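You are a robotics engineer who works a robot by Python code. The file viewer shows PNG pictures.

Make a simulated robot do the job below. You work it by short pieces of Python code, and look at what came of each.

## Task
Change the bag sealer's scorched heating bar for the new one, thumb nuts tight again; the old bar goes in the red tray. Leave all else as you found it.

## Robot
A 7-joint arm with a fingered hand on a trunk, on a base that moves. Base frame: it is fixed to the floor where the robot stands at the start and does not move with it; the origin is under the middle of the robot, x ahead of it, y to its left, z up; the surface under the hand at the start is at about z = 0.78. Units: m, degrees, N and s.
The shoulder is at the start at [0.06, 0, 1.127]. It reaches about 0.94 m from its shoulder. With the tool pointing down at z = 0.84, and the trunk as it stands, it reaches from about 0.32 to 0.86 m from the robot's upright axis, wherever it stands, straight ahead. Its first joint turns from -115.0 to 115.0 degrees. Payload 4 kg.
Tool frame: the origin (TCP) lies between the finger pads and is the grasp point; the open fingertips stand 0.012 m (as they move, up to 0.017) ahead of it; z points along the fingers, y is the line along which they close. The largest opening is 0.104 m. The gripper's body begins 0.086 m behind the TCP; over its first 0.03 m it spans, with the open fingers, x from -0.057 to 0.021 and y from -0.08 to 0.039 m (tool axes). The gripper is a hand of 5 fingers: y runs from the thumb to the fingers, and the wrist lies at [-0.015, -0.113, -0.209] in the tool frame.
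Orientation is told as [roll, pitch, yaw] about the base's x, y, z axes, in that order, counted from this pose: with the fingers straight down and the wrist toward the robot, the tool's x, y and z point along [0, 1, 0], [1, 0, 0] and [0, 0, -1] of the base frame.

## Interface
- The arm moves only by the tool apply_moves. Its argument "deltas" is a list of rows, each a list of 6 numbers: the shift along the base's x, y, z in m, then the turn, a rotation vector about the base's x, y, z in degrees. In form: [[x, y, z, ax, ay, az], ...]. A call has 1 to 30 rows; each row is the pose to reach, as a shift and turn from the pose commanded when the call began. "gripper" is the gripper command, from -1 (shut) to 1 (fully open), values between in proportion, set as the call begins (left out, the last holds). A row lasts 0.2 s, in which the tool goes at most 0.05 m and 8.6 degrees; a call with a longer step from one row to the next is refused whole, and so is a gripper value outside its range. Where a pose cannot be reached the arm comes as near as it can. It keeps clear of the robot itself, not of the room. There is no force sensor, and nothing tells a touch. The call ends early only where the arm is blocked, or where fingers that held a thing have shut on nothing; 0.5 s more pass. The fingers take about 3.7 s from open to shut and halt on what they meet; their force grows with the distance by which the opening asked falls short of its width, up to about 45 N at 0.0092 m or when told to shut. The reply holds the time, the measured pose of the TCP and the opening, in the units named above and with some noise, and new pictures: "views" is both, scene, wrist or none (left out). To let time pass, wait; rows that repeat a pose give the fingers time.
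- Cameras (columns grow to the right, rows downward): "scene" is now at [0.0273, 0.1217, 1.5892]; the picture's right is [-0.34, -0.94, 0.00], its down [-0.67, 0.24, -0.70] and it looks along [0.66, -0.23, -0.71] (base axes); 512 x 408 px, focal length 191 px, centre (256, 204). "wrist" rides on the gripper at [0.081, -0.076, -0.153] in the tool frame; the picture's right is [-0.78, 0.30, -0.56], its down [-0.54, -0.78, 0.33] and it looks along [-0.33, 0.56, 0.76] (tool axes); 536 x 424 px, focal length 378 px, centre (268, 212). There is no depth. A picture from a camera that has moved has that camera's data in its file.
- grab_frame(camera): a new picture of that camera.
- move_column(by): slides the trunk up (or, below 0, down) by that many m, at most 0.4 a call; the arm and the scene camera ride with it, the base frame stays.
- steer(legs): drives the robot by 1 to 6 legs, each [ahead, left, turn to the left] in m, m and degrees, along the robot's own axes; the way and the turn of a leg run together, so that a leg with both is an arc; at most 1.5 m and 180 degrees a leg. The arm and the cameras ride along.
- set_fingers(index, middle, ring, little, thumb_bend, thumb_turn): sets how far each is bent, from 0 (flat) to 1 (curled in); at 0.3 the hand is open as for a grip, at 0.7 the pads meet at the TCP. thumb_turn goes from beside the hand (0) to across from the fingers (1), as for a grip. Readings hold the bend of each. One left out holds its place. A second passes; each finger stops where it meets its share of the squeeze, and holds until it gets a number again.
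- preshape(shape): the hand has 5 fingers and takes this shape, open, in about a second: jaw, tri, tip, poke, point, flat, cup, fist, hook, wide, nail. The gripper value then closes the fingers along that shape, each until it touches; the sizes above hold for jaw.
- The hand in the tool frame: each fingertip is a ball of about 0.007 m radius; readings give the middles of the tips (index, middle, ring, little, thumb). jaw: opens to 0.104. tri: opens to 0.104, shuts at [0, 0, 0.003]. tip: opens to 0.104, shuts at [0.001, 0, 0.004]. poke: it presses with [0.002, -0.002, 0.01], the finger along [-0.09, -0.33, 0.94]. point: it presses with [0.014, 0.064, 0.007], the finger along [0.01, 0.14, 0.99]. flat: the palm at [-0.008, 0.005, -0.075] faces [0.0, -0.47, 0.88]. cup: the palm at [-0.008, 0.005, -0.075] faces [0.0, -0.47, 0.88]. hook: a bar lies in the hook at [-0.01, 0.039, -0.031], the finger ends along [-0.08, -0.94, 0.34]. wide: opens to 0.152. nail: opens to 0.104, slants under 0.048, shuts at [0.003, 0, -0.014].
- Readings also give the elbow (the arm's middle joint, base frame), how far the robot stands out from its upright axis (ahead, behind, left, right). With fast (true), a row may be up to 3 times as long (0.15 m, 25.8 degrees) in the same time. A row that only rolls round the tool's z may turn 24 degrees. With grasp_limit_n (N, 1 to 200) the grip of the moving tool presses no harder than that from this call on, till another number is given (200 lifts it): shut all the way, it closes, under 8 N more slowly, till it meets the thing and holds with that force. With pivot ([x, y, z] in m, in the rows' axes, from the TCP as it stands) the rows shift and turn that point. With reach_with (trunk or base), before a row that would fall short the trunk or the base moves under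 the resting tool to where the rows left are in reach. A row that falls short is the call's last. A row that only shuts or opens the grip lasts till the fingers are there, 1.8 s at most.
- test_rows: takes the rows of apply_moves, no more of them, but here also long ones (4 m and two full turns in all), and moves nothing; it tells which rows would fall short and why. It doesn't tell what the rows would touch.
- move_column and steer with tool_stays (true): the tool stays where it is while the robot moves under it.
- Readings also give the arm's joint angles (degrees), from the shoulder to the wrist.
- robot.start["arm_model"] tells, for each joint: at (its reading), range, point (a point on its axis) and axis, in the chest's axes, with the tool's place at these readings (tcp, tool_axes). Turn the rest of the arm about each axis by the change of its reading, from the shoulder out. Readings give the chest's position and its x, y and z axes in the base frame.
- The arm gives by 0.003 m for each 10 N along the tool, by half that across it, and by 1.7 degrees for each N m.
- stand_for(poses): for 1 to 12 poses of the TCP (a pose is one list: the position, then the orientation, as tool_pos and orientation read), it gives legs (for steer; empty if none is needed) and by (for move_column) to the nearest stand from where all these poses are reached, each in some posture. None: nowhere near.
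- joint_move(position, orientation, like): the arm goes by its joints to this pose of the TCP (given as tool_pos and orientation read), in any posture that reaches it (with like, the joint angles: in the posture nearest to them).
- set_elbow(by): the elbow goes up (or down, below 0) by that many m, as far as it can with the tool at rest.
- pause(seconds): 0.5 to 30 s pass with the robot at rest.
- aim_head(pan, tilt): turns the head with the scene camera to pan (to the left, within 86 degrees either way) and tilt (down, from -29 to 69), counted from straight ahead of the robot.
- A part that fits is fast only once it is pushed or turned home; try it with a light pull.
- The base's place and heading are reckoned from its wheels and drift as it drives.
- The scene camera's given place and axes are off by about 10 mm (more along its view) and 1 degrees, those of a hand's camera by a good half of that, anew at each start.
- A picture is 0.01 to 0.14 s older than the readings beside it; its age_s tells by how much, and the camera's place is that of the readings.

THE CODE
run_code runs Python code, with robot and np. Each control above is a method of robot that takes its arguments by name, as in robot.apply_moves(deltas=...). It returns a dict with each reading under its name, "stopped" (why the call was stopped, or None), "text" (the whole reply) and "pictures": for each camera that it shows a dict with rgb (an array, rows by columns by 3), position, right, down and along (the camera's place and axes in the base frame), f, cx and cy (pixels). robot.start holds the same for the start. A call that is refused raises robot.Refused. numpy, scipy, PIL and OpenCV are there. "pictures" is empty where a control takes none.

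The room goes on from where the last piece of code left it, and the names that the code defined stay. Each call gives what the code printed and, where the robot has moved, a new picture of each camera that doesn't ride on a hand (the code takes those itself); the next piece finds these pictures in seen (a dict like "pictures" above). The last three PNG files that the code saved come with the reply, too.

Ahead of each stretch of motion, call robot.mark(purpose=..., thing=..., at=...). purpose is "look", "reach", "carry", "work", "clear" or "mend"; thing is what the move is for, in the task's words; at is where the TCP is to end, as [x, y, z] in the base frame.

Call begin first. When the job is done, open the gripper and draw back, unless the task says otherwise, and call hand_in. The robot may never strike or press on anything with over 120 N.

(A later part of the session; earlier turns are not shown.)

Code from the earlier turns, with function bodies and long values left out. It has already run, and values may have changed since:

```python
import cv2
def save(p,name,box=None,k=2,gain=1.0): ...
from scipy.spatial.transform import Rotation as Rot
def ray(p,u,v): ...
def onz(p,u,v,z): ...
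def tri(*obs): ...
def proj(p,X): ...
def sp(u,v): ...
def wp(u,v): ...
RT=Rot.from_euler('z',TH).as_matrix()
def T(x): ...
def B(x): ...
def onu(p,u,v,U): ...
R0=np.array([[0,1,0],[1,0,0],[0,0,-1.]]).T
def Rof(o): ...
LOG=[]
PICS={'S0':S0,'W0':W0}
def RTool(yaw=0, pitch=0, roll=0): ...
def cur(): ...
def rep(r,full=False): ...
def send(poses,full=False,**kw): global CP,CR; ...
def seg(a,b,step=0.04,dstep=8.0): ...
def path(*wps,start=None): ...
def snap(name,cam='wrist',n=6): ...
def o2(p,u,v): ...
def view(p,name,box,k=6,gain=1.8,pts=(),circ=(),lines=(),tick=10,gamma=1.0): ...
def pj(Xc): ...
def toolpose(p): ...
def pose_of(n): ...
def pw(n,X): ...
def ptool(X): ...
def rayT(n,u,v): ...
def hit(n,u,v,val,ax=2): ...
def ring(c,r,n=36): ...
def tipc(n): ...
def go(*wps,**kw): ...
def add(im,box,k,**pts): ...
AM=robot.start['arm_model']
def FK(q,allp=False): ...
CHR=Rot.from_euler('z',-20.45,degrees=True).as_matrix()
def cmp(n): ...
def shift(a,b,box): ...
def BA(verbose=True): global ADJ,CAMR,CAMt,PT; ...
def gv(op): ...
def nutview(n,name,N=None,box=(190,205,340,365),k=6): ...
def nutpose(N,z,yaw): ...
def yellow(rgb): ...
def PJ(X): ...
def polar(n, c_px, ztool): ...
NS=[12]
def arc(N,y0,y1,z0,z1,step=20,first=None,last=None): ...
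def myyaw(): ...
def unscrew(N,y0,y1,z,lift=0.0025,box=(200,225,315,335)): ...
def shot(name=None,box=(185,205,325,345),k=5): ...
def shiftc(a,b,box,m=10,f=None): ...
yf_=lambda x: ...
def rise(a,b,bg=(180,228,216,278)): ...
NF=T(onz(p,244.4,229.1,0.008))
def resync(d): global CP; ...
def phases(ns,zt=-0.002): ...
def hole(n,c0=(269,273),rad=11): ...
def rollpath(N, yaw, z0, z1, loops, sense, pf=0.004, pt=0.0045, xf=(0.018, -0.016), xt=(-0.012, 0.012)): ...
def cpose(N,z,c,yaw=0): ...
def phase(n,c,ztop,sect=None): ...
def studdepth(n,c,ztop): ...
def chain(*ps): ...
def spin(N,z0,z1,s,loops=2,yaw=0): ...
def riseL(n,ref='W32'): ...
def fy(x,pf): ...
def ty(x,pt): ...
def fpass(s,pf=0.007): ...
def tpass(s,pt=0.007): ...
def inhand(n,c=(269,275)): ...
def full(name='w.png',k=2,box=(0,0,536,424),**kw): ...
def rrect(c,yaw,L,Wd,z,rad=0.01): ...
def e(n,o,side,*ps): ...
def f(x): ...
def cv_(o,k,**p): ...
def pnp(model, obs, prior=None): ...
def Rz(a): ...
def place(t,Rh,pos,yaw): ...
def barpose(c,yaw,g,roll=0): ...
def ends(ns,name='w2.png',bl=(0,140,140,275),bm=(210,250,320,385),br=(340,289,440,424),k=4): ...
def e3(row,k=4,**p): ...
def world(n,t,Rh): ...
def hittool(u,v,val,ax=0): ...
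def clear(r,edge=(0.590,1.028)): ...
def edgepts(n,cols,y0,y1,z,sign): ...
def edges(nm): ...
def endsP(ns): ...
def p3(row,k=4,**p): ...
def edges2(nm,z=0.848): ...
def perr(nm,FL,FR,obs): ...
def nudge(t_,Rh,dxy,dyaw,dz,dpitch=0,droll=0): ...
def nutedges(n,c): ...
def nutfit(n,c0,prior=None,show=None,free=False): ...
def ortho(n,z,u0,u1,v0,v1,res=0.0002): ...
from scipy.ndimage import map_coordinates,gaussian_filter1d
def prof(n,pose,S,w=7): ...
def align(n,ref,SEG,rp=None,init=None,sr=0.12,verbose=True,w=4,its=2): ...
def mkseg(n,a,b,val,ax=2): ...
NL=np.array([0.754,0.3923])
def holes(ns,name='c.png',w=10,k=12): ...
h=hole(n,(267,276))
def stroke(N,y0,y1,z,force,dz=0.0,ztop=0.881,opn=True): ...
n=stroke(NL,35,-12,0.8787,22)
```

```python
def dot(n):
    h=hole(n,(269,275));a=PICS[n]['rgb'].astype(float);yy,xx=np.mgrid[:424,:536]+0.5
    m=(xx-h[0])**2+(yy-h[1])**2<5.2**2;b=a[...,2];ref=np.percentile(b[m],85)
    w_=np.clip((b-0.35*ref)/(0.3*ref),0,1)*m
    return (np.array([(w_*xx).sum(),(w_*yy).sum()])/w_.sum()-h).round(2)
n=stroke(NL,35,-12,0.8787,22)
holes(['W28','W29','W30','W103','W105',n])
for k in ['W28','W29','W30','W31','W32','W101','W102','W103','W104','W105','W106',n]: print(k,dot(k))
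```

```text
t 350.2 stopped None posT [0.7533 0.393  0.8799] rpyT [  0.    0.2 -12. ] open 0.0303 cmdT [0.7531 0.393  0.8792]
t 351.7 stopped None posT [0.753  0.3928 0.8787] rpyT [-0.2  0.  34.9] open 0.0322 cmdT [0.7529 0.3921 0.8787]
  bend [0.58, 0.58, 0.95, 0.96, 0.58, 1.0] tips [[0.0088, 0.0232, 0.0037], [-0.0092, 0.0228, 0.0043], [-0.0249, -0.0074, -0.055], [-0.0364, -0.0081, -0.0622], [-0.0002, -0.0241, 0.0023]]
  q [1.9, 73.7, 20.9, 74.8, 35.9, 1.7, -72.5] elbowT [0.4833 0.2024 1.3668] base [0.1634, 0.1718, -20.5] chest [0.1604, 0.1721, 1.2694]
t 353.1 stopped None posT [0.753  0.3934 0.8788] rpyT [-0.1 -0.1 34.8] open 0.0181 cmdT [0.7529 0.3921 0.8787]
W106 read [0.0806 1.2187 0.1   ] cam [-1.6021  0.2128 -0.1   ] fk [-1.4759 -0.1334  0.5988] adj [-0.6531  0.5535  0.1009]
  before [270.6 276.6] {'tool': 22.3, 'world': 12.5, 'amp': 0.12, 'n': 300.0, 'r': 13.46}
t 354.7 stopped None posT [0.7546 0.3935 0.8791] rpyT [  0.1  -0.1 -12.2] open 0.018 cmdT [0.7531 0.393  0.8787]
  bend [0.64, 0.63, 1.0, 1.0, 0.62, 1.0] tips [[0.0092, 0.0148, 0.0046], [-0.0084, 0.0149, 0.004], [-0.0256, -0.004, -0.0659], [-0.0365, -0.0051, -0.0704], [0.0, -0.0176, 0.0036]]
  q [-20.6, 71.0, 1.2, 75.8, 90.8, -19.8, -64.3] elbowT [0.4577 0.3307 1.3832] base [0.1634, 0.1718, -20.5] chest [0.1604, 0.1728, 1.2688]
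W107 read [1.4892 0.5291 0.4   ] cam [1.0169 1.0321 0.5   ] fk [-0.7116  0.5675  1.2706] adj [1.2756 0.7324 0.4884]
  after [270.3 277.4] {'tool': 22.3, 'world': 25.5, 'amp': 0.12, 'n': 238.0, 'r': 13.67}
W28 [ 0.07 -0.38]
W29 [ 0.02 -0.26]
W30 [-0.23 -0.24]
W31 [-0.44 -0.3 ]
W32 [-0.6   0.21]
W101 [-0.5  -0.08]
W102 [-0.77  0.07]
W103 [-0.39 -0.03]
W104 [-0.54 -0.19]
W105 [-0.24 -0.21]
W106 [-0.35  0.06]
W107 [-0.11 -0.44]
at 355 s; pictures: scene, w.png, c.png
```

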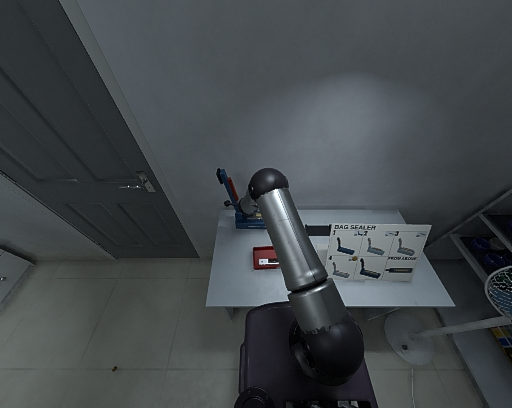

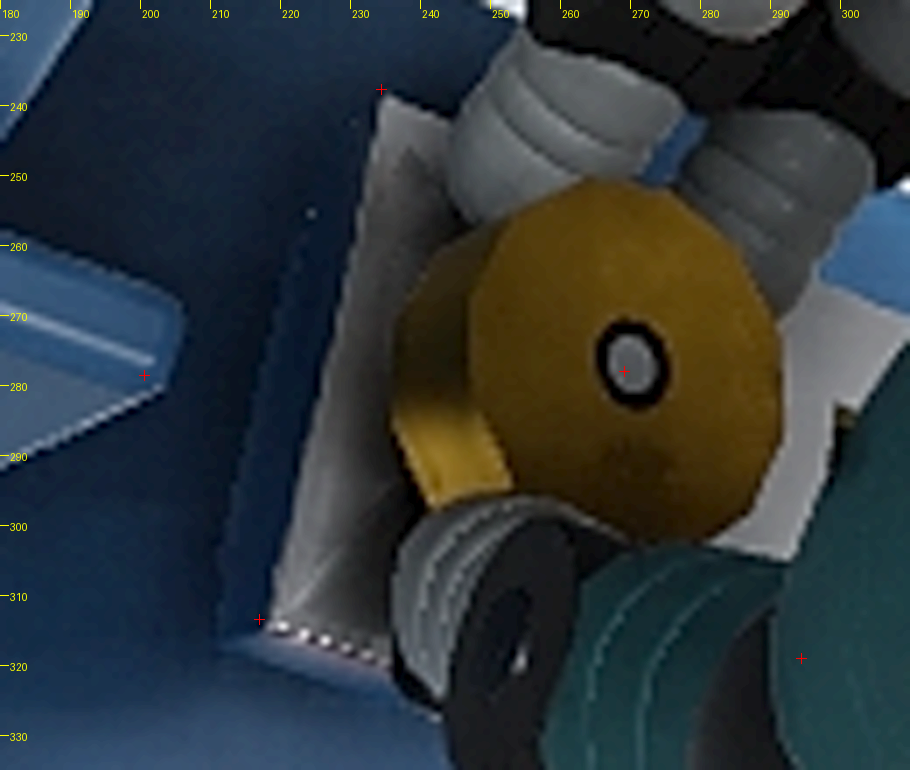

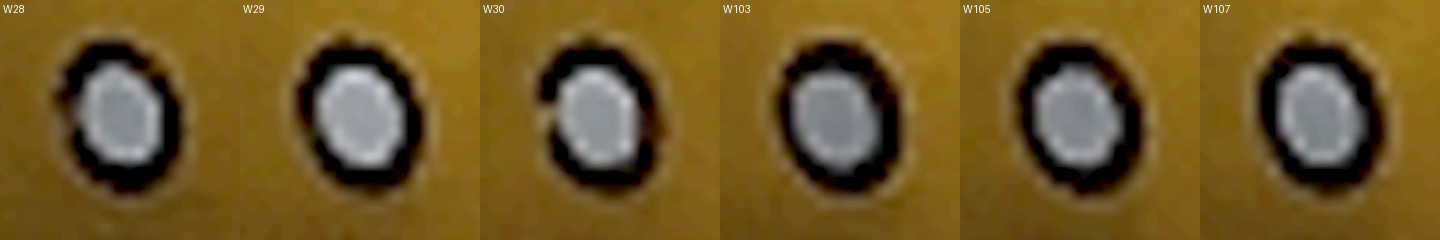

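```python
n=stroke(NL,35,-12,0.8787,22)
holes(['W28','W29','W30','W105','W107',n])
for k in ['W108',n]: print(k,dot(k))
```

```text
t 356.2 stopped None posT [0.7531 0.3918 0.8794] rpyT [  0.1  -0.2 -11.9] open 0.0323 cmdT [0.7531 0.393  0.8792]
t 357.6 stopped None posT [0.7514 0.3907 0.8787] rpyT [-0.1  0.  34.8] open 0.0323 cmdT [0.7529 0.3921 0.8787]
  bend [0.59, 0.58, 0.95, 0.96, 0.57, 1.0] tips [[0.0095, 0.0221, 0.0036], [-0.0077, 0.023, 0.0039], [-0.025, -0.0077, -0.0552], [-0.0372, -0.0074, -0.062], [-0.0002, -0.0231, 0.0026]]
  q [2.1, 73.7, 21.1, 74.9, 34.2, 1.6, -71.0] elbowT [0.4838 0.1982 1.3684] base [0.1634, 0.1718, -20.5] chest [0.1591, 0.1712, 1.2694]
t 358.8 stopped None posT [0.7533 0.3927 0.8791] rpyT [-0.  -0.1 34.7] open 0.0203 cmdT [0.7529 0.3921 0.8787]
W108 read [0.414  0.5951 0.4   ] cam [-1.5845 -1.5899  0.5   ] fk [-1.0189 -0.6794  1.1399] adj [-0.515  -0.6842  0.528 ]
  before [269.3 274.4] {'tool': 9.8, 'world': 24.9, 'amp': 0.11, 'n': 300.0, 'r': 13.51}
t 360.5 stopped None posT [0.7535 0.3927 0.8781] rpyT [  0.   -0.1 -12. ] open 0.0185 cmdT [0.7531 0.393  0.8787]
  bend [0.64, 0.62, 1.0, 1.0, 0.62, 1.0] tips [[0.0087, 0.0167, 0.0026], [-0.0085, 0.0171, 0.0041], [-0.025, -0.0034, -0.0666], [-0.0366, -0.0062, -0.0704], [-0.0009, -0.0175, 0.0029]]
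  q [-22.1, 71.0, -1.3, 75.7, 93.4, -18.3, -65.2] elbowT [0.4551 0.3349 1.3827] base [0.1634, 0.1718, -20.5] chest [0.16, 0.1721, 1.2682]
W109 read [ 0.4044 -0.2914 -0.6   ] cam [ 0.205   1.8008 -0.1   ] fk [-0.1111 -0.85    1.4893] adj [ 0.364   0.7183 -0.3051]
  after [269.8 276.7] {'tool': 4.4, 'world': 13.5, 'amp': 0.09, 'n': 242.0, 'r': 13.57}
W108 [-0.45 -0.22]
W109 [ 0.12 -0.13]
at 360 s; pictures: scene, w.png, c.png
```

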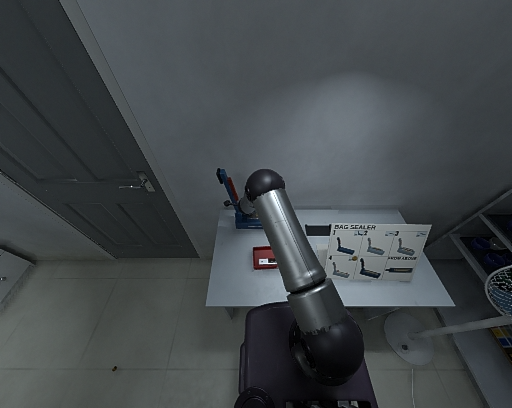

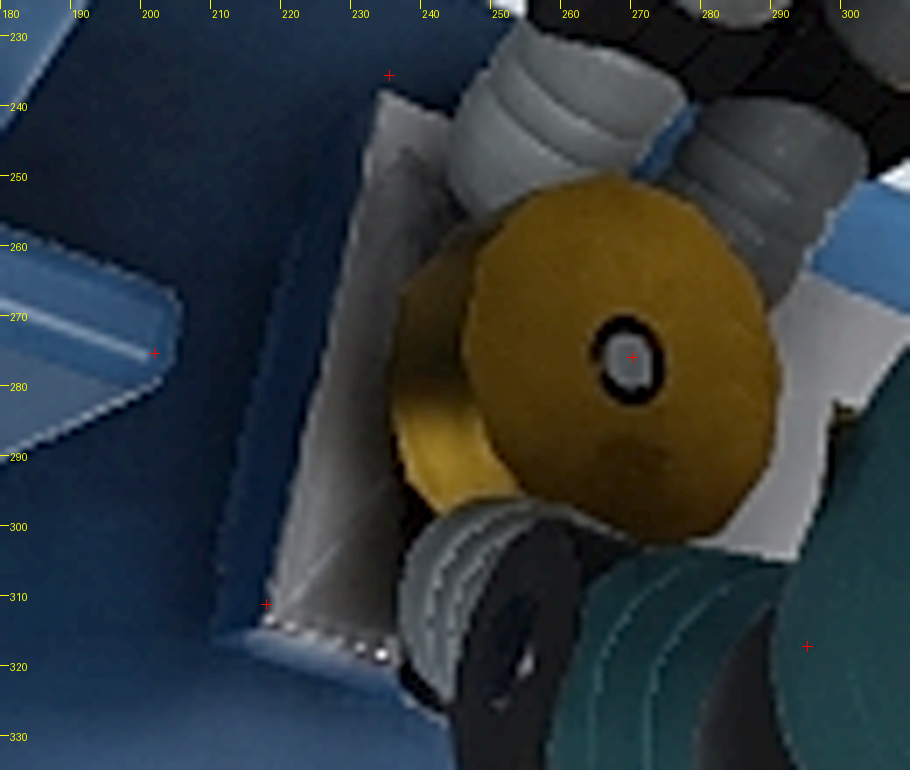

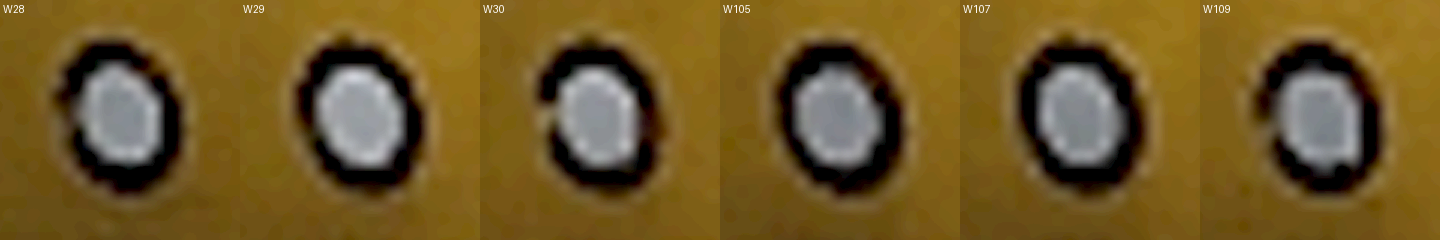

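```python
n=stroke(NL,20,-2,0.8787,24)
holes(['W28','W29','W30','W107','W109',n])
for k in ['W110',n]: print(k,dot(k))
```

```text
t 361.9 stopped None posT [0.7544 0.3925 0.8784] rpyT [ -0.1  -0.1 -12. ] open 0.0321 cmdT [0.7531 0.393  0.8792]
t 363.1 stopped None posT [0.7521 0.3927 0.8782] rpyT [-0.1  0.1 19.9] open 0.0317 cmdT [0.7529 0.3924 0.8787]
  bend [0.58, 0.58, 0.95, 0.96, 0.57, 1.0] tips [[0.009, 0.0211, 0.0045], [-0.0092, 0.0227, 0.0035], [-0.0257, -0.0072, -0.0552], [-0.0363, -0.0091, -0.0609], [0.0008, -0.0234, 0.0032]]
  q [-5.0, 71.4, 14.2, 77.8, 41.0, -6.7, -57.3] elbowT [0.4817 0.2407 1.3826] base [0.1634, 0.1718, -20.5] chest [0.1599, 0.1727, 1.2689]
t 364.6 stopped None posT [0.7523 0.3923 0.8778] rpyT [ 0.2  0.  19.8] open 0.0195 cmdT [0.7529 0.3924 0.8787]
W110 read [-0.5807 -0.1669 -0.9   ] cam [-0.6829 -1.0555  0.6   ] fk [-2.7273 -0.8886  0.1796] adj [-0.7703 -0.505  -0.2742]
  before [269.9 273.1] {'tool': 8.3, 'world': 11.5, 'amp': 0.07, 'n': 278.0, 'r': 13.57}
t 365.8 stopped None posT [0.7529 0.3943 0.8773] rpyT [ 0.1  0.2 -2.4] open 0.0188 cmdT [0.753  0.3928 0.8787]
  bend [0.63, 0.62, 1.0, 1.0, 0.63, 1.0] tips [[0.0092, 0.0153, 0.0041], [-0.0096, 0.0176, 0.0034], [-0.0257, -0.0049, -0.0656], [-0.0372, -0.0057, -0.0698], [-0.0019, -0.0158, 0.0024]]
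  q [-22.9, 70.7, -5.6, 77.3, 77.0, -9.3, -55.0] elbowT [0.4526 0.3423 1.3857] base [0.1633, 0.1719, -20.5] chest [0.1592, 0.1725, 1.2686]
W111 read [-0.0693  1.4684 -1.4   ] cam [-0.7749  1.135  -0.1   ] fk [-0.918  -0.6494  0.0256] adj [-0.9031  1.2947 -0.9742]
  after [270.9 275.2] {'tool': 5.3, 'world': 22.4, 'amp': 0.11, 'n': 265.0, 'r': 13.55}
W110 [ 0.04 -0.17]
W111 [ 0.07 -0.19]
at 366 s; pictures: scene, w.png, c.png
```

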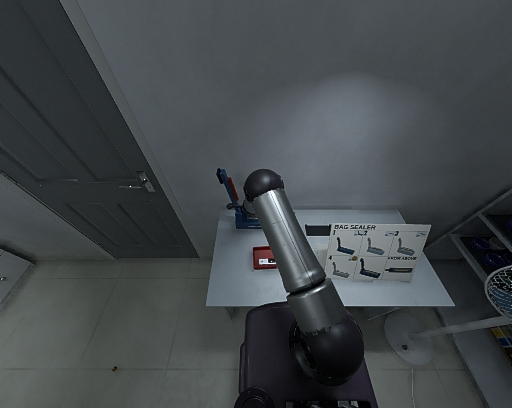

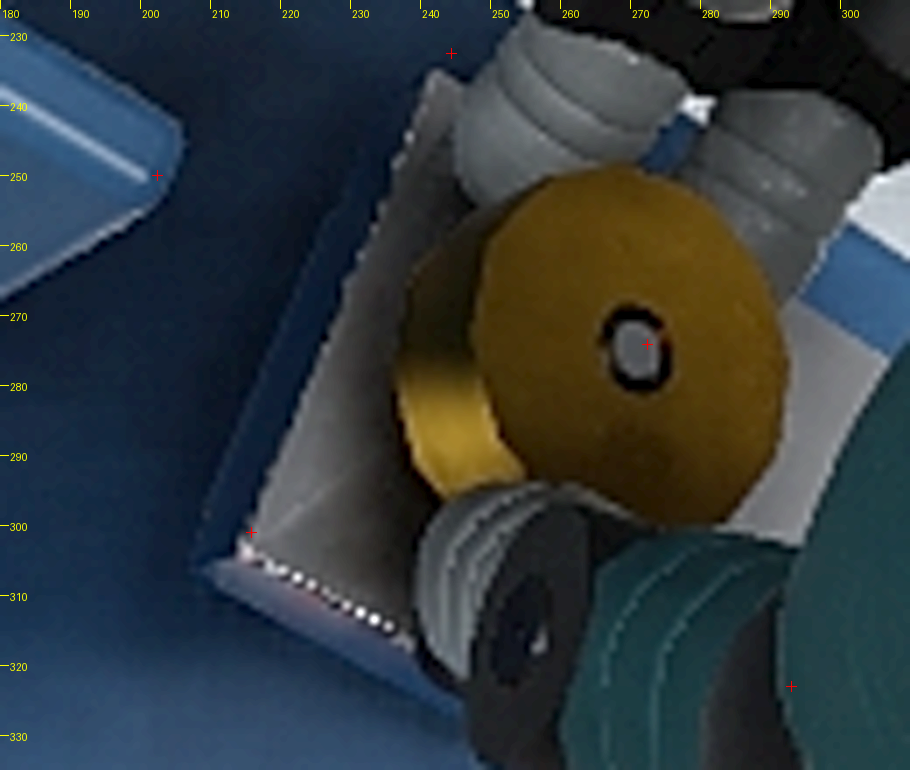

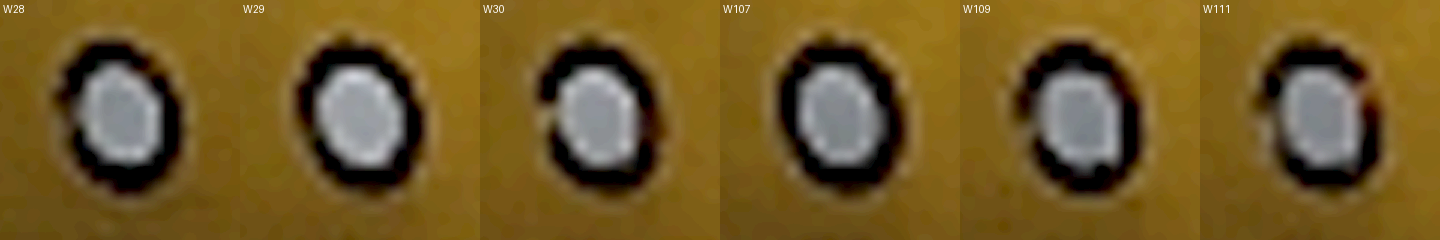

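```python
def turn(N,y1,z,ztop=0.881):
    r=send(arc(N,myyaw(),y1,cur()[0][2],z,10),full=True)
    shot('w.png',(180,225,310,335),7);n=('W%d'%NS[0]);h=hole(n,(268,275));print('  after',h.round(1),{k:float(v) for k,v in phase(n,h,ztop).items()},dot(n));return n
def wph(n,zt=0.881): return float(phase(n,hole(n,(269,275)),zt)['world'])
n=stroke(NL,35,13,0.8787,24)
d=(wph('W112')-wph(n)+4)%30-4;print('turned',d,dot(n))
if d>14:
    n2=turn(NL,-9,0.8787);print('turned',(wph(n)-wph(n2)+4)%30-4)
holes(['W28','W29','W111','W112','W113','W%d'%NS[0]])
```

```text
t 367.2 stopped None posT [0.7537 0.3933 0.8802] rpyT [-0.1  0.  -2.1] open 0.0323 cmdT [0.753  0.3928 0.8792]
t 368.6 stopped None posT [0.7529 0.3921 0.8796] rpyT [ 0.1  0.1 34.7] open 0.0322 cmdT [0.7529 0.3921 0.8787]
  bend [0.58, 0.58, 0.95, 0.96, 0.58, 1.0] tips [[0.0091, 0.0221, 0.0043], [-0.0071, 0.0234, 0.0043], [-0.0249, -0.0073, -0.0551], [-0.0357, -0.0093, -0.0623], [-0.0001, -0.0236, 0.0034]]
  q [2.2, 73.8, 21.3, 74.7, 27.8, 1.9, -64.5] elbowT [0.4838 0.1977 1.3658] base [0.1634, 0.1718, -20.5] chest [0.1595, 0.1726, 1.2689]
t 370.0 stopped None posT [0.7534 0.3916 0.8784] rpyT [ 0.2  0.  34.7] open 0.0202 cmdT [0.7529 0.3921 0.8787]
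W112 read [ 0.5083 -0.5411 -0.3   ] cam [-0.2775 -0.795  -0.7   ] fk [-0.7192 -0.2022  1.2163] adj [-0.0682 -0.7064 -0.6244]
  before [268.3 275.4] {'tool': 14.3, 'world': 20.4, 'amp': 0.05, 'n': 284.0, 'r': 13.49}
t 371.2 stopped None posT [0.7537 0.3917 0.8791] rpyT [ 0.1  0.  12.9] open 0.0186 cmdT [0.7529 0.3926 0.8787]
  bend [0.63, 0.64, 1.0, 1.0, 0.62, 1.0] tips [[0.0092, 0.0166, 0.0039], [-0.0089, 0.0163, 0.0022], [-0.0262, -0.0055, -0.0656], [-0.0369, -0.006, -0.0712], [-0.0003, -0.0175, 0.0015]]
  q [-10.7, 70.6, 7.7, 77.9, 45.3, -8.1, -49.4] elbowT [0.4705 0.2717 1.3884] base [0.1633, 0.1718, -20.5] chest [0.1593, 0.1731, 1.2689]
W113 read [ 0.7711 -0.8648  0.4   ] cam [-0.9363 -0.3777  0.5   ] fk [-0.1939 -1.0716  0.6815] adj [-0.1365 -0.643   0.4263]
  after [268.6 276.1] {'tool': 12.1, 'world': 0.7, 'amp': 0.04, 'n': 289.0, 'r': 13.59}
turned 19.7 [ 0.16 -0.14]
t 372.6 stopped None posT [0.754  0.3916 0.8794] rpyT [-0.3  0.1 -8.9] open 0.0172 cmdT [0.7531 0.393  0.8787]
  bend [0.63, 0.64, 1.0, 1.0, 0.62, 1.0] tips [[0.0092, 0.0166, 0.0039], [-0.0089, 0.0163, 0.0022], [-0.0262, -0.0055, -0.0656], [-0.0369, -0.006, -0.0712], [-0.0003, -0.0175, 0.0015]]
  q [-27.4, 71.6, -10.4, 76.0, 99.5, -10.8, -67.3] elbowT [0.4451 0.3645 1.3796] base [0.1633, 0.1718, -20.5] chest [0.1592, 0.1715, 1.2697]
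W114 read [ 0.9441 -1.3382  0.7   ] cam [ 0.6425  0.3721 -1.2   ] fk [-0.3745 -1.3751 -0.3059] adj [ 0.724  -0.7793 -0.0995]
  after [267.6 276.3] {'tool': 7.9, 'world': 13.2, 'amp': 0.14, 'n': 248.0, 'r': 13.56} [ 0.13 -0.17]
turned 17.5
at 373 s; pictures: scene, w.png, c.png
```

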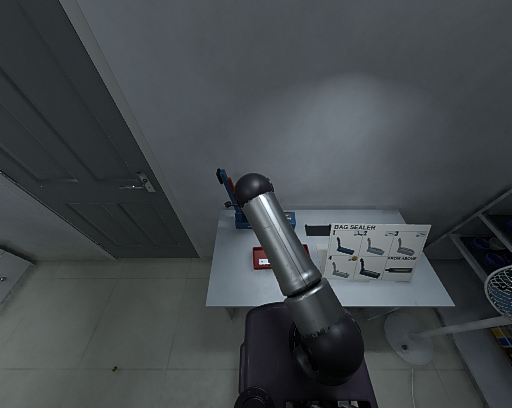

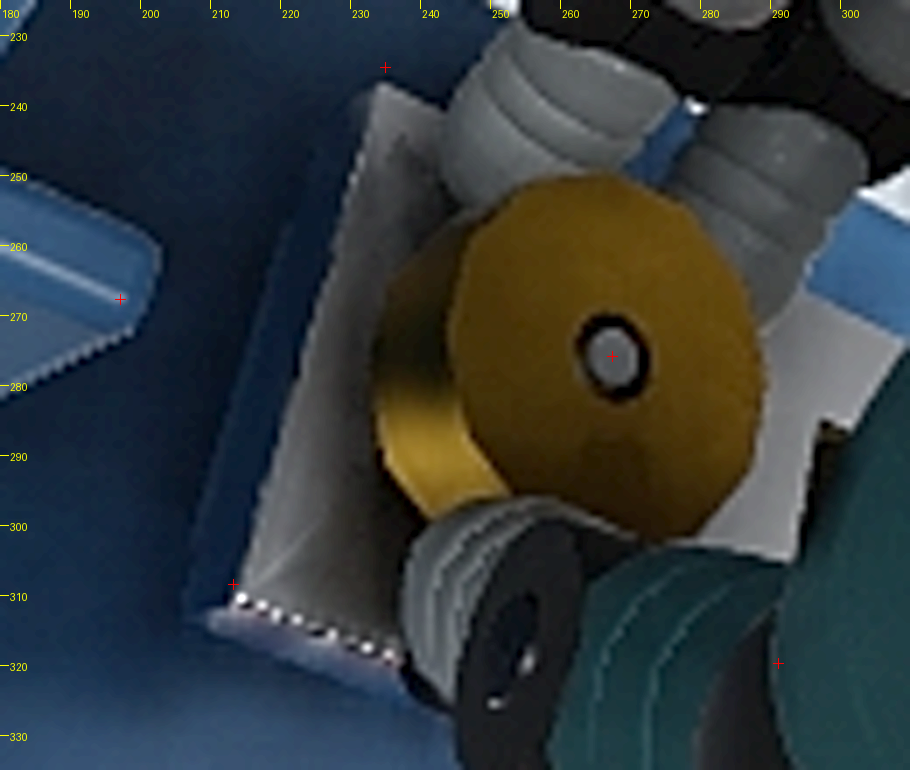

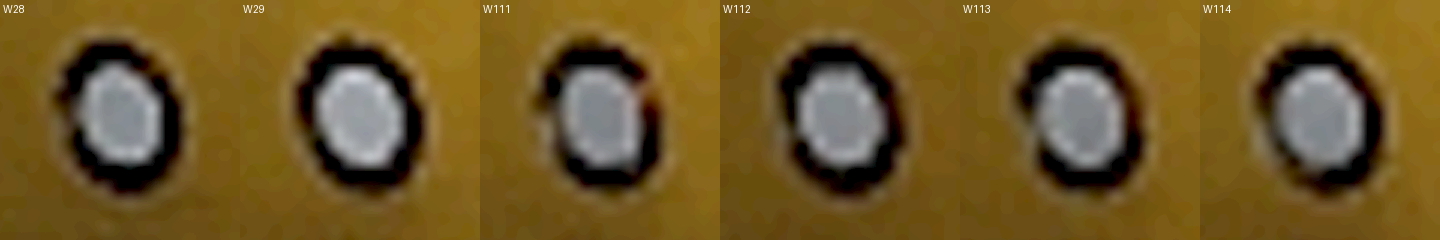

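```python
def dotc(n):
    h=hole(n,(269,275));c=h+dot(n);b=PICS[n]['rgb'][...,2].astype(float)
    for it in range(2):
        an=np.radians(np.arange(0,360,10));rs=np.arange(1.5,6,0.05);P=[]
        for a in an:
            v=map_coordinates(b,[c[1]-0.5+rs*np.sin(a),c[0]-0.5+rs*np.cos(a)],order=3);j=np.gradient(v).argmin();P.append(c+rs[j]*np.array([np.cos(a),np.sin(a)]))
        c=np.array(cv2.fitEllipse(np.array(P,np.float32)*10)[0])/10
    return c
def topfit(n):
    c=dotc(n);p,R=pose_of(n);zt=p[2]-0.881
    cc,im=polar(n,c,zt);ch=im[...,0]-im[...,2]
    inside=ch[:15].mean(0);outside=ch[-6:].mean(0);ok=(outside<0.35*inside)&(inside>0.5*np.median(inside))
    rad=0.011+0.00005*np.clip((ch-outside)/(inside-outside+1e-6),0,1).sum(0)
    return rad,ok,im
ns=['W28','W29','W103','W105','W107','W109','W111','W112','W113','W114']
rows=[]
for n in ns:
    rad,ok,im=topfit(n);rows.append(np.clip(im*2.4,0,255).astype(np.uint8)[20:])
    print(n,round(float(Rot.from_matrix(pose_of(n)[1]@R0.T).as_euler('xyz',degrees=True)[2]),1),[round(1e3*float(rad[a:a+30].mean()),2) for a in range(30,270,30)])
save(np.vstack(rows),'c.png',None,3)
```

```text
W28 -12.2 [13.73, 13.83, 13.81, 13.76, 13.55, 13.6, 13.67, 14.01]
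W29 -12.2 [13.61, 13.69, 13.77, 13.76, 13.56, 13.6, 13.46, 13.37]
W103 -12.4 [13.58, 13.79, 13.89, 13.88, 13.69, 13.66, 13.48, 13.06]
W105 -12.1 [13.56, 13.68, 13.86, 13.83, 13.69, 13.62, 13.28, 12.76]
W107 -12.2 [13.54, 13.67, 13.76, 13.78, 13.64, 13.55, 13.26, 12.77]
W109 -12.1 [13.56, 13.6, 13.64, 13.56, 13.41, 13.34, 13.42, 12.76]
W111 -2.3 [13.5, 13.58, 13.61, 13.58, 13.44, 13.36, 13.27, 12.6]
W112 34.7 [13.49, 13.53, 13.49, 13.5, 13.43, 13.51, 13.66, 12.91]
W113 12.9 [13.58, 13.68, 13.61, 13.65, 13.59, 13.49, 13.71, 12.56]
W114 -8.9 [13.5, 13.55, 13.61, 13.54, 13.38, 13.35, 13.5, 12.63]
at 373 s; pictures: c.png
```

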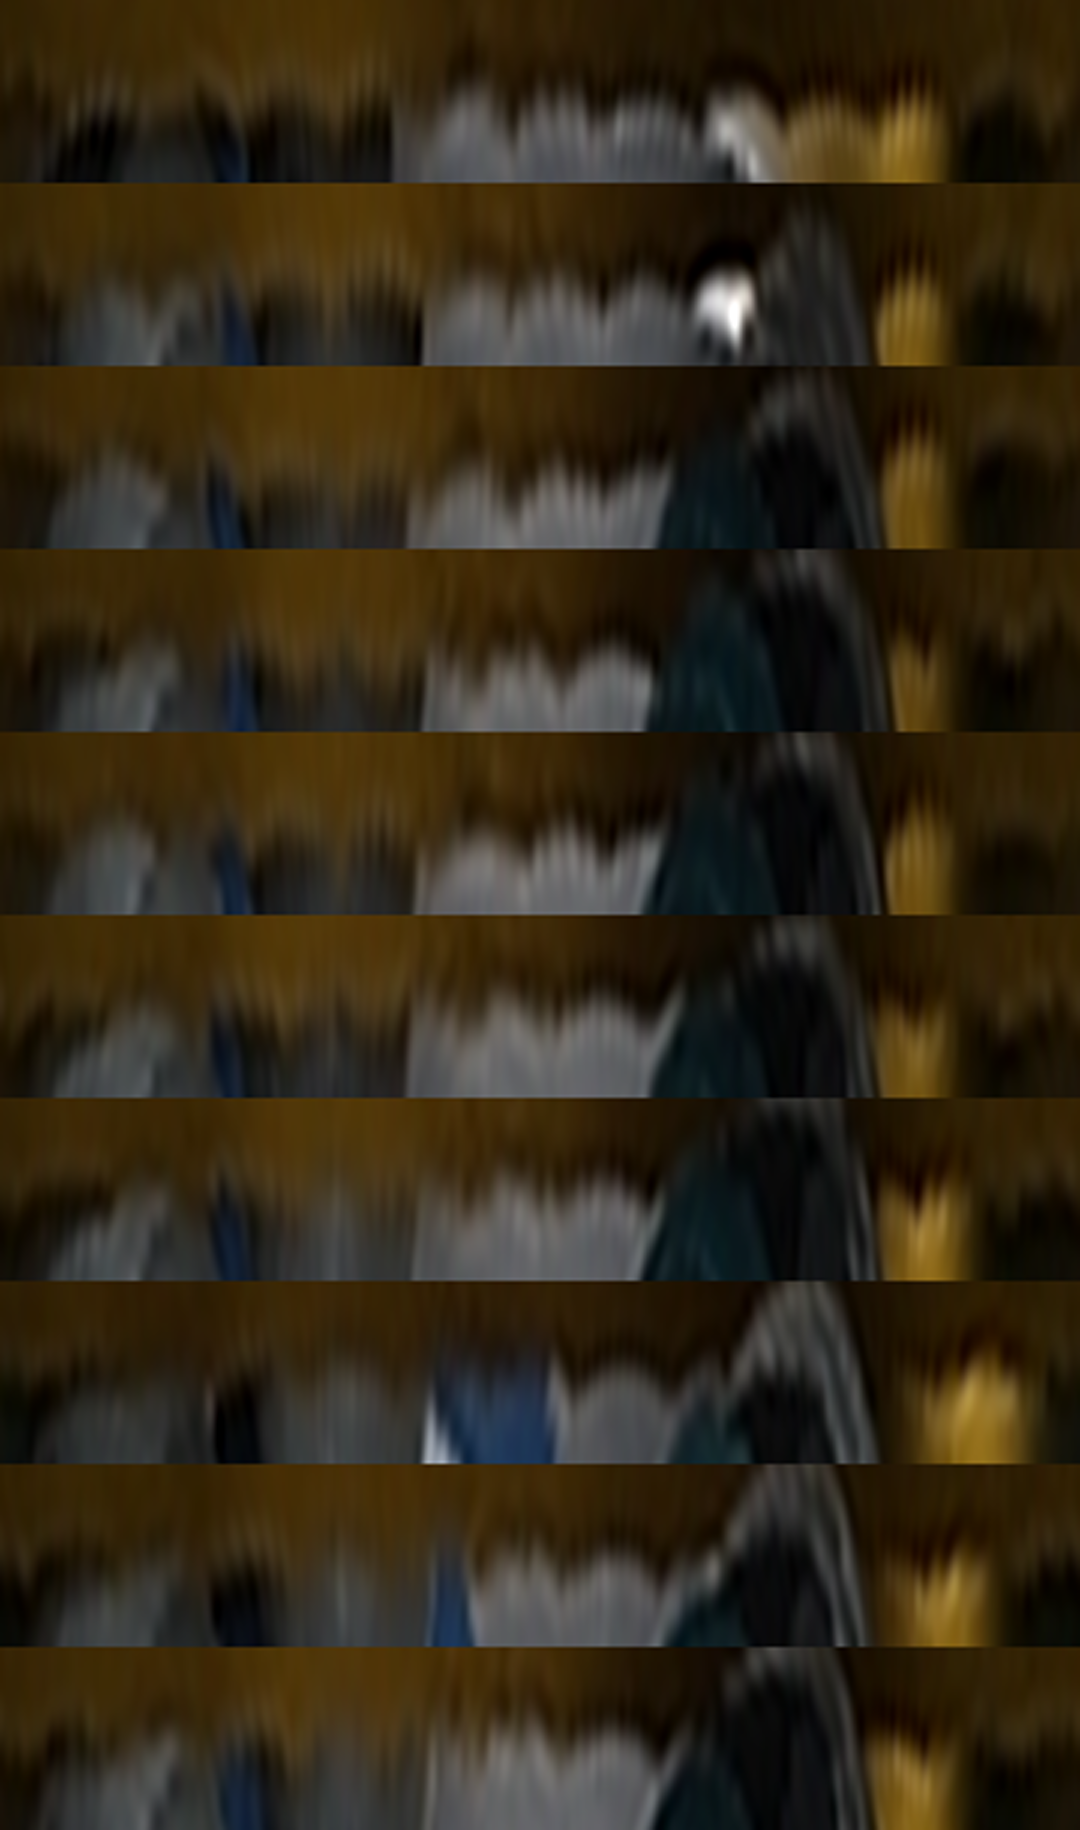

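```python
def strip(ns):
    rows=[]
    for n in ns:
        rad,ok,im=topfit(n);rows.append(np.clip(im*2.4,0,255).astype(np.uint8)[25:75])
        print(n,round(float(Rot.from_matrix(pose_of(n)[1]@R0.T).as_euler('xyz',degrees=True)[2]),1),[round(1e3*float(rad[a:a+30].mean()),2) for a in range(30,240,30)],wph(n),dot(n))
    save(np.vstack(rows),'c.png',None,3)
n=stroke(NL,32,10,0.8787,24)
d=(wph('W115')-wph(n)+4)%30-4;print('turned',d,dot(n))
if d>12:
    n2=turn(NL,-12,0.8787);print('turned',(wph(n)-wph(n2)+4)%30-4)
strip(['W29','W109','W114']+['W%d'%i for i in range(115,NS[0]+1)])
```

```text
t 374.1 stopped None posT [0.7537 0.392  0.8794] rpyT [-0.4  0.1 -9. ] open 0.031 cmdT [0.7531 0.393  0.8792]
t 376.0 stopped None posT [0.7546 0.3933 0.8794] rpyT [-0.1  0.  31.9] open 0.0309 cmdT [0.7529 0.3922 0.8787]
  bend [0.58, 0.58, 0.95, 0.96, 0.58, 1.0] tips [[0.0089, 0.022, 0.0036], [-0.009, 0.0217, 0.0043], [-0.0243, -0.0072, -0.0567], [-0.0371, -0.0075, -0.0617], [-0.0003, -0.0233, 0.0023]]
  q [-38.0, 81.4, -43.0, 75.5, 117.4, 38.6, -96.2] elbowT [0.4243 0.4234 1.3195] base [0.1634, 0.1718, -20.5] chest [0.1595, 0.1717, 1.2692]
t 377.4 stopped None posT [0.7548 0.3936 0.8793] rpyT [ 0.1 -0.1 31.9] open 0.0179 cmdT [0.7529 0.3922 0.8787]
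W115 read [1.916  1.4004 0.6   ] cam [-1.2537  0.1098  0.8   ] fk [-0.9977 -0.382   0.4347] adj [0.3759 0.8656 0.711 ]
  before [269.5 276.6] {'tool': 21.4, 'world': 10.4, 'amp': 0.09, 'n': 293.0, 'r': 13.53}
t 378.7 stopped None posT [0.7541 0.3933 0.8794] rpyT [-0.2  0.1 10.3] open 0.0176 cmdT [0.7529 0.3926 0.8787]
  bend [0.63, 0.64, 1.0, 1.0, 0.62, 1.0] tips [[0.0089, 0.0155, 0.0039], [-0.0094, 0.0158, 0.0043], [-0.0253, -0.0049, -0.0655], [-0.0366, -0.0057, -0.0705], [-0.0009, -0.0175, 0.0035]]
  q [-41.5, 79.1, -39.6, 77.8, 116.7, 21.2, -78.3] elbowT [0.4043 0.4408 1.3353] base [0.1633, 0.1718, -20.5] chest [0.1594, 0.1719, 1.2692]
W116 read [1.1228 0.7021 0.7   ] cam [-0.6072 -0.7435  1.4   ] fk [ 0.1899 -1.31    0.9659] adj [ 0.3042 -0.0909  1.1075]
  after [268.9 276.7] {'tool': 18.3, 'world': 22.0, 'amp': 0.11, 'n': 301.0, 'r': 13.54}
turned 18.4 [ 0.02 -0.  ]
t 379.9 stopped None posT [0.7531 0.3929 0.8791] rpyT [ -0.1   0.1 -11.8] open 0.0169 cmdT [0.7531 0.393  0.8787]
  bend [0.64, 0.64, 1.0, 1.0, 0.62, 1.0] tips [[0.0088, 0.0153, 0.0033], [-0.0094, 0.0158, 0.0043], [-0.0253, -0.0049, -0.0655], [-0.0366, -0.0057, -0.0705], [-0.0015, -0.0178, 0.0031]]
  q [-48.4, 82.5, -45.2, 75.4, 77.6, 13.3, -13.7] elbowT [0.3789 0.4727 1.318 ] base [0.1634, 0.1719, -20.5] chest [0.1596, 0.1736, 1.268]
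W117 read [ 0.0199 -0.1121  0.4   ] cam [-0.4438  0.0748  0.7   ] fk [ 0.5106 -1.1715  0.1732] adj [-0.2085  0.0876  0.4854]
  after [270.3 277.8] {'tool': 13.7, 'world': 4.5, 'amp': 0.11, 'n': 247.0, 'r': 13.64} [ 0.24 -0.48]
turned 17.5
W29 -12.2 [13.61, 13.69, 13.77, 13.76, 13.56, 13.6, 13.46] 27.5 [ 0.02 -0.26]
W109 -12.1 [13.56, 13.6, 13.64, 13.56, 13.41, 13.34, 13.42] 13.5 [ 0.12 -0.13]
W114 -8.9 [13.5, 13.55, 13.61, 13.54, 13.38, 13.35, 13.5] 13.2 [ 0.13 -0.17]
W115 31.9 [13.56, 13.64, 13.58, 13.52, 13.51, 13.57, 13.69] 10.4 [ 0.06 -0.19]
W116 10.3 [13.67, 13.66, 13.65, 13.72, 13.53, 13.49, 13.66] 22.0 [ 0.02 -0.  ]
W117 -11.8 [13.65, 13.65, 13.58, 13.56, 13.36, 13.38, 13.51] 4.5 [ 0.24 -0.48]
at 380 s; pictures: scene, w.png, c.png
```

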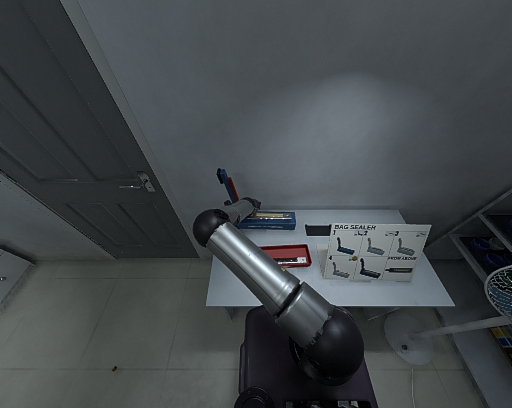

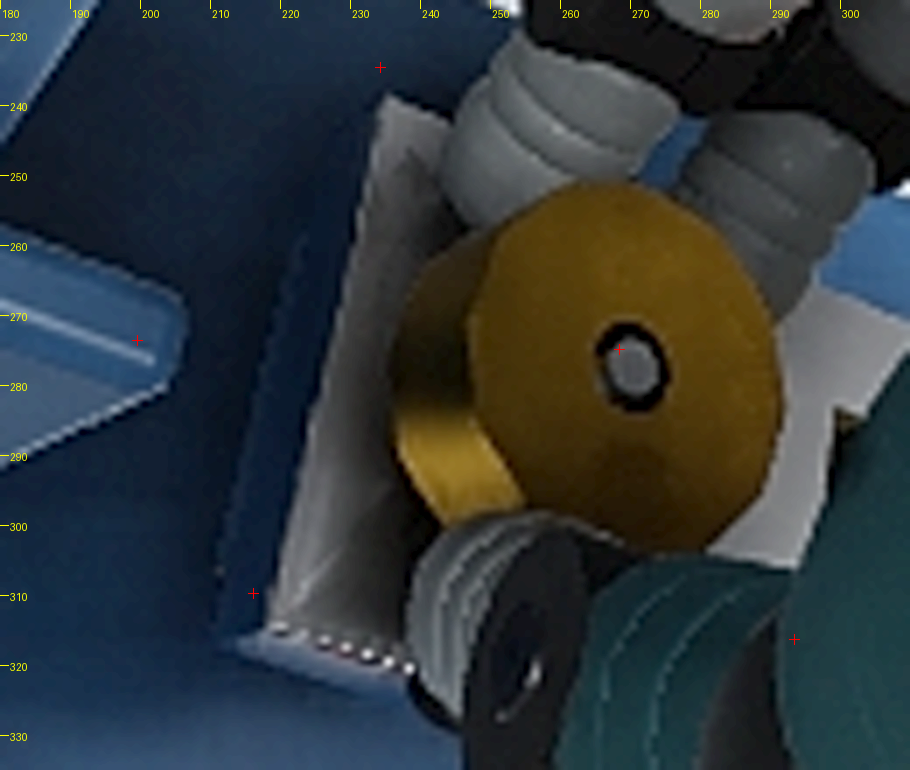

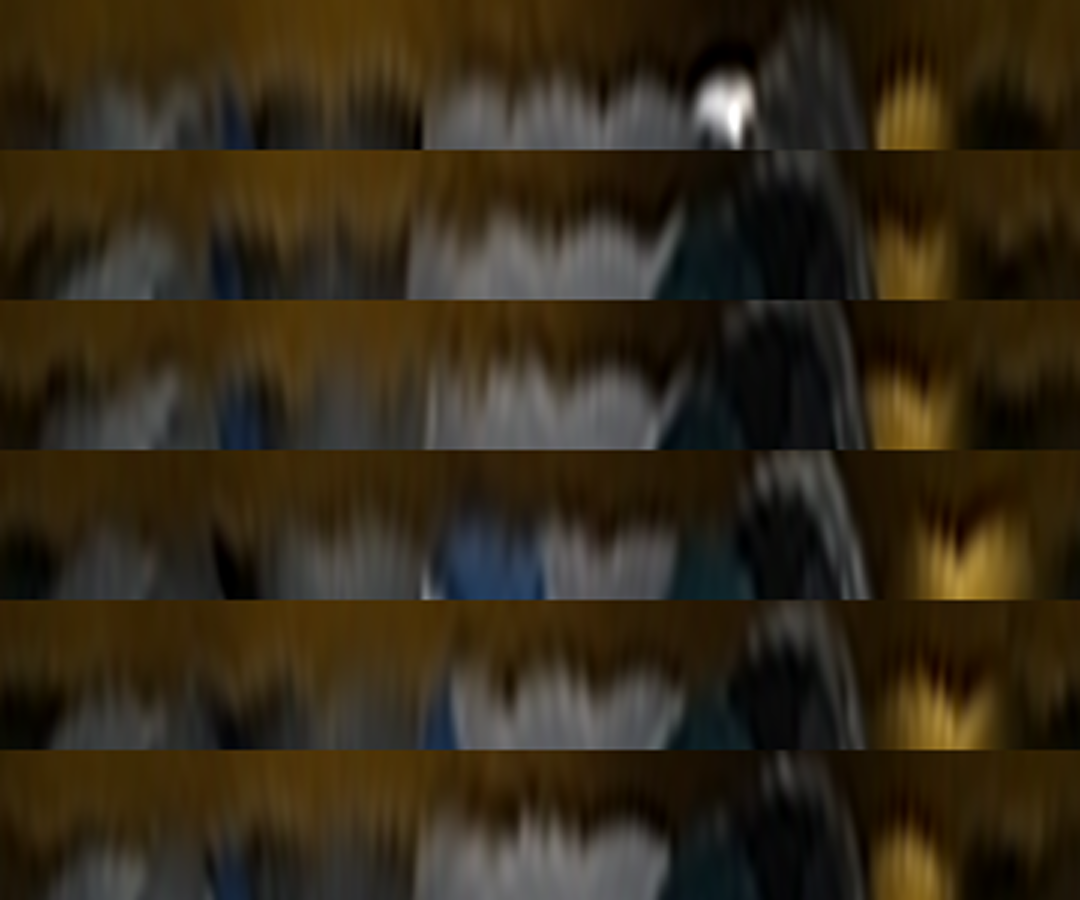

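```python
for n in ['W5','W5b','W6','W7','W8','W9','W10','W11','W12','W13','W14','W15','W16','W28','W29','W30','W31','W32']+['W%d'%i for i in range(101,118)]:
    if n not in PICS: continue
    try:
        rd=PICS[n]['read'];cy=Rot.from_matrix(PICS[n]['cmd'][1]@R0.T).as_euler('xyz',degrees=True)[2]
        ay=Rot.from_matrix(toolpose(PICS[n])[1]@R0.T).as_euler('xyz',degrees=True)[2]
        fk=Rot.from_matrix(RT.T@CHR@FK(rd['joint angles'])[1]@R0.T).as_euler('xyz',degrees=True)[2]
        h=hole(n,(269,275));ph=phase(n,h,0.881);rad,ok,im=topfit(n)
        print(n,'t',rd['time'],'cmd %.1f d %.2f fk %.2f'%(cy,ay-cy,fk-cy),'open',rd['opening'],'ph',ph['tool'],ph['world'],ph['amp'],'dot',dot(n),'r135 %.2f'%(1e3*rad[90:180].mean()),'thumbx',rd['fingertips'][4][0])
    except Exception as e: print(n,e)
```

```text
W5 t 10.3 cmd -75.0 d 0.28 fk 0.42 open 0.0442 ph 16.6 28.7 0.1 dot [-0.32 -0.6 ] r135 13.62 thumbx -0.0013
W5b t 10.3 cmd -75.0 d 0.28 fk 0.42 open 0.0442 ph 15.7 29.6 0.1 dot [-0.4  -0.58] r135 13.64 thumbx -0.0013
W6 t 11.5 cmd -75.0 d 0.27 fk 0.25 open 0.034 ph 17.1 28.1 0.14 dot [0.14 0.14] r135 13.56 thumbx 0.0004
W7 t 12.8 cmd -75.0 d 0.37 fk 0.30 open 0.0217 ph 16.5 28.9 0.06 dot [-0.18 -0.03] r135 13.63 thumbx -0.0001
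W8 t 14.9 cmd 15.0 d 0.31 fk 0.33 open 0.0199 ph 22.8 22.5 0.12 dot [-0.15 -0.02] r135 13.79 thumbx 0.0016
W9 t 16.5 cmd 85.0 d -0.01 fk 0.13 open 0.019 ph 19.5 5.5 0.16 dot [-0.48  0.02] r135 13.82 thumbx -0.0014
W10 t 21.4 cmd 85.0 d 0.25 fk 0.23 open 0.0318 ph 17.7 7.5 0.16 dot [-0.58 -0.16] r135 13.90 thumbx -0.0002
W11 t 26.0 cmd -75.0 d 0.16 fk 0.25 open 0.0209 ph 8.8 6.4 0.13 dot [-0.34  0.24] r135 13.83 thumbx 0.0
W12 t 28.7 cmd 85.0 d 0.18 fk 0.10 open 0.0194 ph 9.3 15.8 0.06 dot [-0.99  0.  ] r135 14.04 thumbx -0.0006
W13 t 37.4 cmd 85.0 d -0.09 fk -0.09 open 0.019 ph 22.8 2.1 0.12 dot [-1.33  0.41] r135 14.27 thumbx -0.0013
W14 t 46.8 cmd 85.0 d 0.32 fk 0.32 open 0.0187 ph 13.6 11.7 0.14 dot [-1.82  0.38] r135 14.35 thumbx -0.0016
W15 t 56.2 cmd 85.0 d 0.16 fk 0.12 open 0.0177 ph 8.8 16.3 0.13 dot [-2.13  0.69] r135 14.41 thumbx -0.0022
W16 t 64.9 cmd 85.0 d 0.27 fk 0.28 open 0.0214 ph 3.3 22.0 0.14 dot [-2.07  0.74] r135 14.17 thumbx 0.0012
W28 t 125.8 cmd -12.0 d -0.16 fk -0.16 open 0.0345 ph 18.5 29.3 0.14 dot [ 0.07 -0.38] r135 13.70 thumbx 0.0002
W29 t 127.1 cmd -12.0 d -0.17 fk -0.14 open 0.025 ph 20.3 27.5 0.14 dot [ 0.02 -0.26] r135 13.70 thumbx -0.0001
W30 t 128.9 cmd 35.0 d 0.06 fk 0.03 open 0.0227 ph 21.7 13.4 0.14 dot [-0.23 -0.24] r135 13.66 thumbx -0.0001
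W31 t 137.3 cmd 0.0 d -0.08 fk -0.00 open 0.0368 ph 2.5 27.5 0.1 dot [-0.44 -0.3 ] r135 13.69 thumbx -0.0005
W32 t 143.7 cmd 0.0 d -0.12 fk -0.21 open 0.036 ph 2.3 27.6 0.12 dot [-0.6   0.21] r135 13.97 thumbx -0.0005
W101 t 338.8 cmd 0.0 d -0.22 fk -0.32 open 0.0348 ph 18.0 11.8 0.17 dot [-0.5  -0.08] r135 13.83 thumbx -0.0002
W102 t 341.4 cmd 35.0 d -0.32 fk -0.31 open 0.0205 ph 20.6 14.1 0.11 dot [-0.77  0.07] r135 13.90 thumbx 0.0003
W103 t 343.0 cmd -12.0 d -0.39 fk -0.32 open 0.019 ph 21.4 26.2 0.12 dot [-0.39 -0.03] r135 13.82 thumbx 0.0003
W104 t 347.2 cmd 35.0 d -0.20 fk -0.27 open 0.0215 ph 11.8 23.0 0.1 dot [-0.54 -0.19] r135 13.84 thumbx 0.0012
W105 t 348.8 cmd -12.0 d -0.13 fk -0.18 open 0.0195 ph 8.0 9.9 0.13 dot [-0.24 -0.21] r135 13.79 thumbx 0.0017
W106 t 353.1 cmd 35.0 d -0.20 fk -0.25 open 0.0181 ph 22.3 12.5 0.12 dot [-0.35  0.06] r135 13.69 thumbx 0.0
W107 t 354.7 cmd -12.0 d -0.23 fk -0.13 open 0.018 ph 22.3 25.5 0.12 dot [-0.11 -0.44] r135 13.73 thumbx 0.0
W108 t 358.8 cmd 35.0 d -0.27 fk -0.16 open 0.0203 ph 9.8 24.9 0.11 dot [-0.45 -0.22] r135 13.67 thumbx 0.0006
W109 t 360.5 cmd -12.0 d -0.05 fk -0.07 open 0.0185 ph 4.4 13.5 0.09 dot [ 0.12 -0.13] r135 13.54 thumbx -0.0009
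W110 t 364.6 cmd 20.0 d -0.18 fk -0.13 open 0.0195 ph 8.3 11.5 0.07 dot [ 0.04 -0.17] r135 13.63 thumbx 0.0002
W111 t 365.8 cmd -2.0 d -0.34 fk -0.34 open 0.0188 ph 5.3 22.4 0.11 dot [ 0.07 -0.19] r135 13.55 thumbx -0.0019
W112 t 370.0 cmd 35.0 d -0.30 fk -0.21 open 0.0202 ph 14.3 20.4 0.05 dot [ 0.09 -0.22] r135 13.47 thumbx -0.0002
W113 t 371.2 cmd 13.0 d -0.12 fk -0.16 open 0.0186 ph 12.1 0.7 0.04 dot [ 0.16 -0.14] r135 13.62 thumbx -0.0003
W114 t 372.6 cmd -9.0 d 0.09 fk -0.01 open 0.0172 ph 7.9 13.2 0.14 dot [ 0.13 -0.17] r135 13.51 thumbx -0.0003
W115 t 377.4 cmd 32.0 d -0.12 fk -0.11 open 0.0179 ph 21.4 10.4 0.09 dot [ 0.06 -0.19] r135 13.54 thumbx -0.0008
W116 t 378.7 cmd 10.0 d 0.26 fk 0.21 open 0.0176 ph 18.3 22.0 0.11 dot [ 0.02 -0.  ] r135 13.64 thumbx -0.0009
W117 t 379.9 cmd -12.0 d 0.19 fk 0.21 open 0.0169 ph 13.7 4.5 0.11 dot [ 0.24 -0.48] r135 13.50 thumbx -0.0015
at 380 s; pictures: none, as the robot has not moved
```

```python
print({k:v for k,v in LOG[-1].items() if k!='text'})
print(AM['range'])
p=snap('S21','scene',12);view(p,'s.png',(95,350,135,390),20,2.0)
def ori(Rt): return [float(x) for x in Rot.from_matrix(RT@Rt@R0.T).as_euler('xyz',degrees=True)]
print(ori(RTool(0)))
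for yaw in (0,45,70,90):
    s=robot.stand_for(poses=[list(map(float,B([NF[0],NF[1],z])))+ori(RTool(yaw)) for z in (0.012,0.15)]);print(yaw,s['text'])
```

```text
{'stopped': None, 'time': 379.9, 'tool_pos': [0.8421, 0.1116, 0.8791], 'orientation': [-0.1, 0.1, -31.8], 'opening': 0.0169, 'shape': 'tri', 'bend': [0.64, 0.64, 1.0, 1.0, 0.62, 1.0], 'fingertips': [[0.0088, 0.0153, 0.0033], [-0.0094, 0.0158, 0.0043], [-0.0253, -0.0049, -0.0655], [-0.0366, -0.0057, -0.0705], [-0.0015, -0.0178, 0.0031]], 'joint angles': [-48.4, 82.5, -45.2, 75.4, 77.6, 13.3, -13.7], 'elbow': [0.5177, 0.3146, 1.318], "joints allow a turn about the tool's z of": [0.0, 0.0], 'trunk travel left (down, up)': [-0.849, 0.141], 'robot x, y, heading': [0.1634, 0.1719, -20.5], 'stands out': [0.718, 0.276, 0.341, 0.276], 'chest position': [0.1596, 0.1736, 1.268], 'chest axes': [[0.9372, -0.3488, -0.0016], [0.3488, 0.9372, -0.002], [0.0022, 0.0013, 1.0]], 'head pan, tilt': [0.1, 50.1]}
[[-112.0, 112.0], [-18.0, 155.0], [-147.0, 147.0], [2.0, 152.0], [-164.0, 164.0], [-115.0, 115.0], [-172.0, 172.0]]
[0.0, 0.0, -19.999999999999996]
0 legs: [[-0.15, 0.675, 0.0]]
by: -0.7
45 legs: [[-0.075, 0.6, 0.0]]
by: -0.7
70 legs: [[0.0, 0.525, 0.0]]
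by: -0.8
90 legs: [[0.0, 0.525, 0.0]]
by: -0.8
at 380 s; pictures: scene, s.png
```

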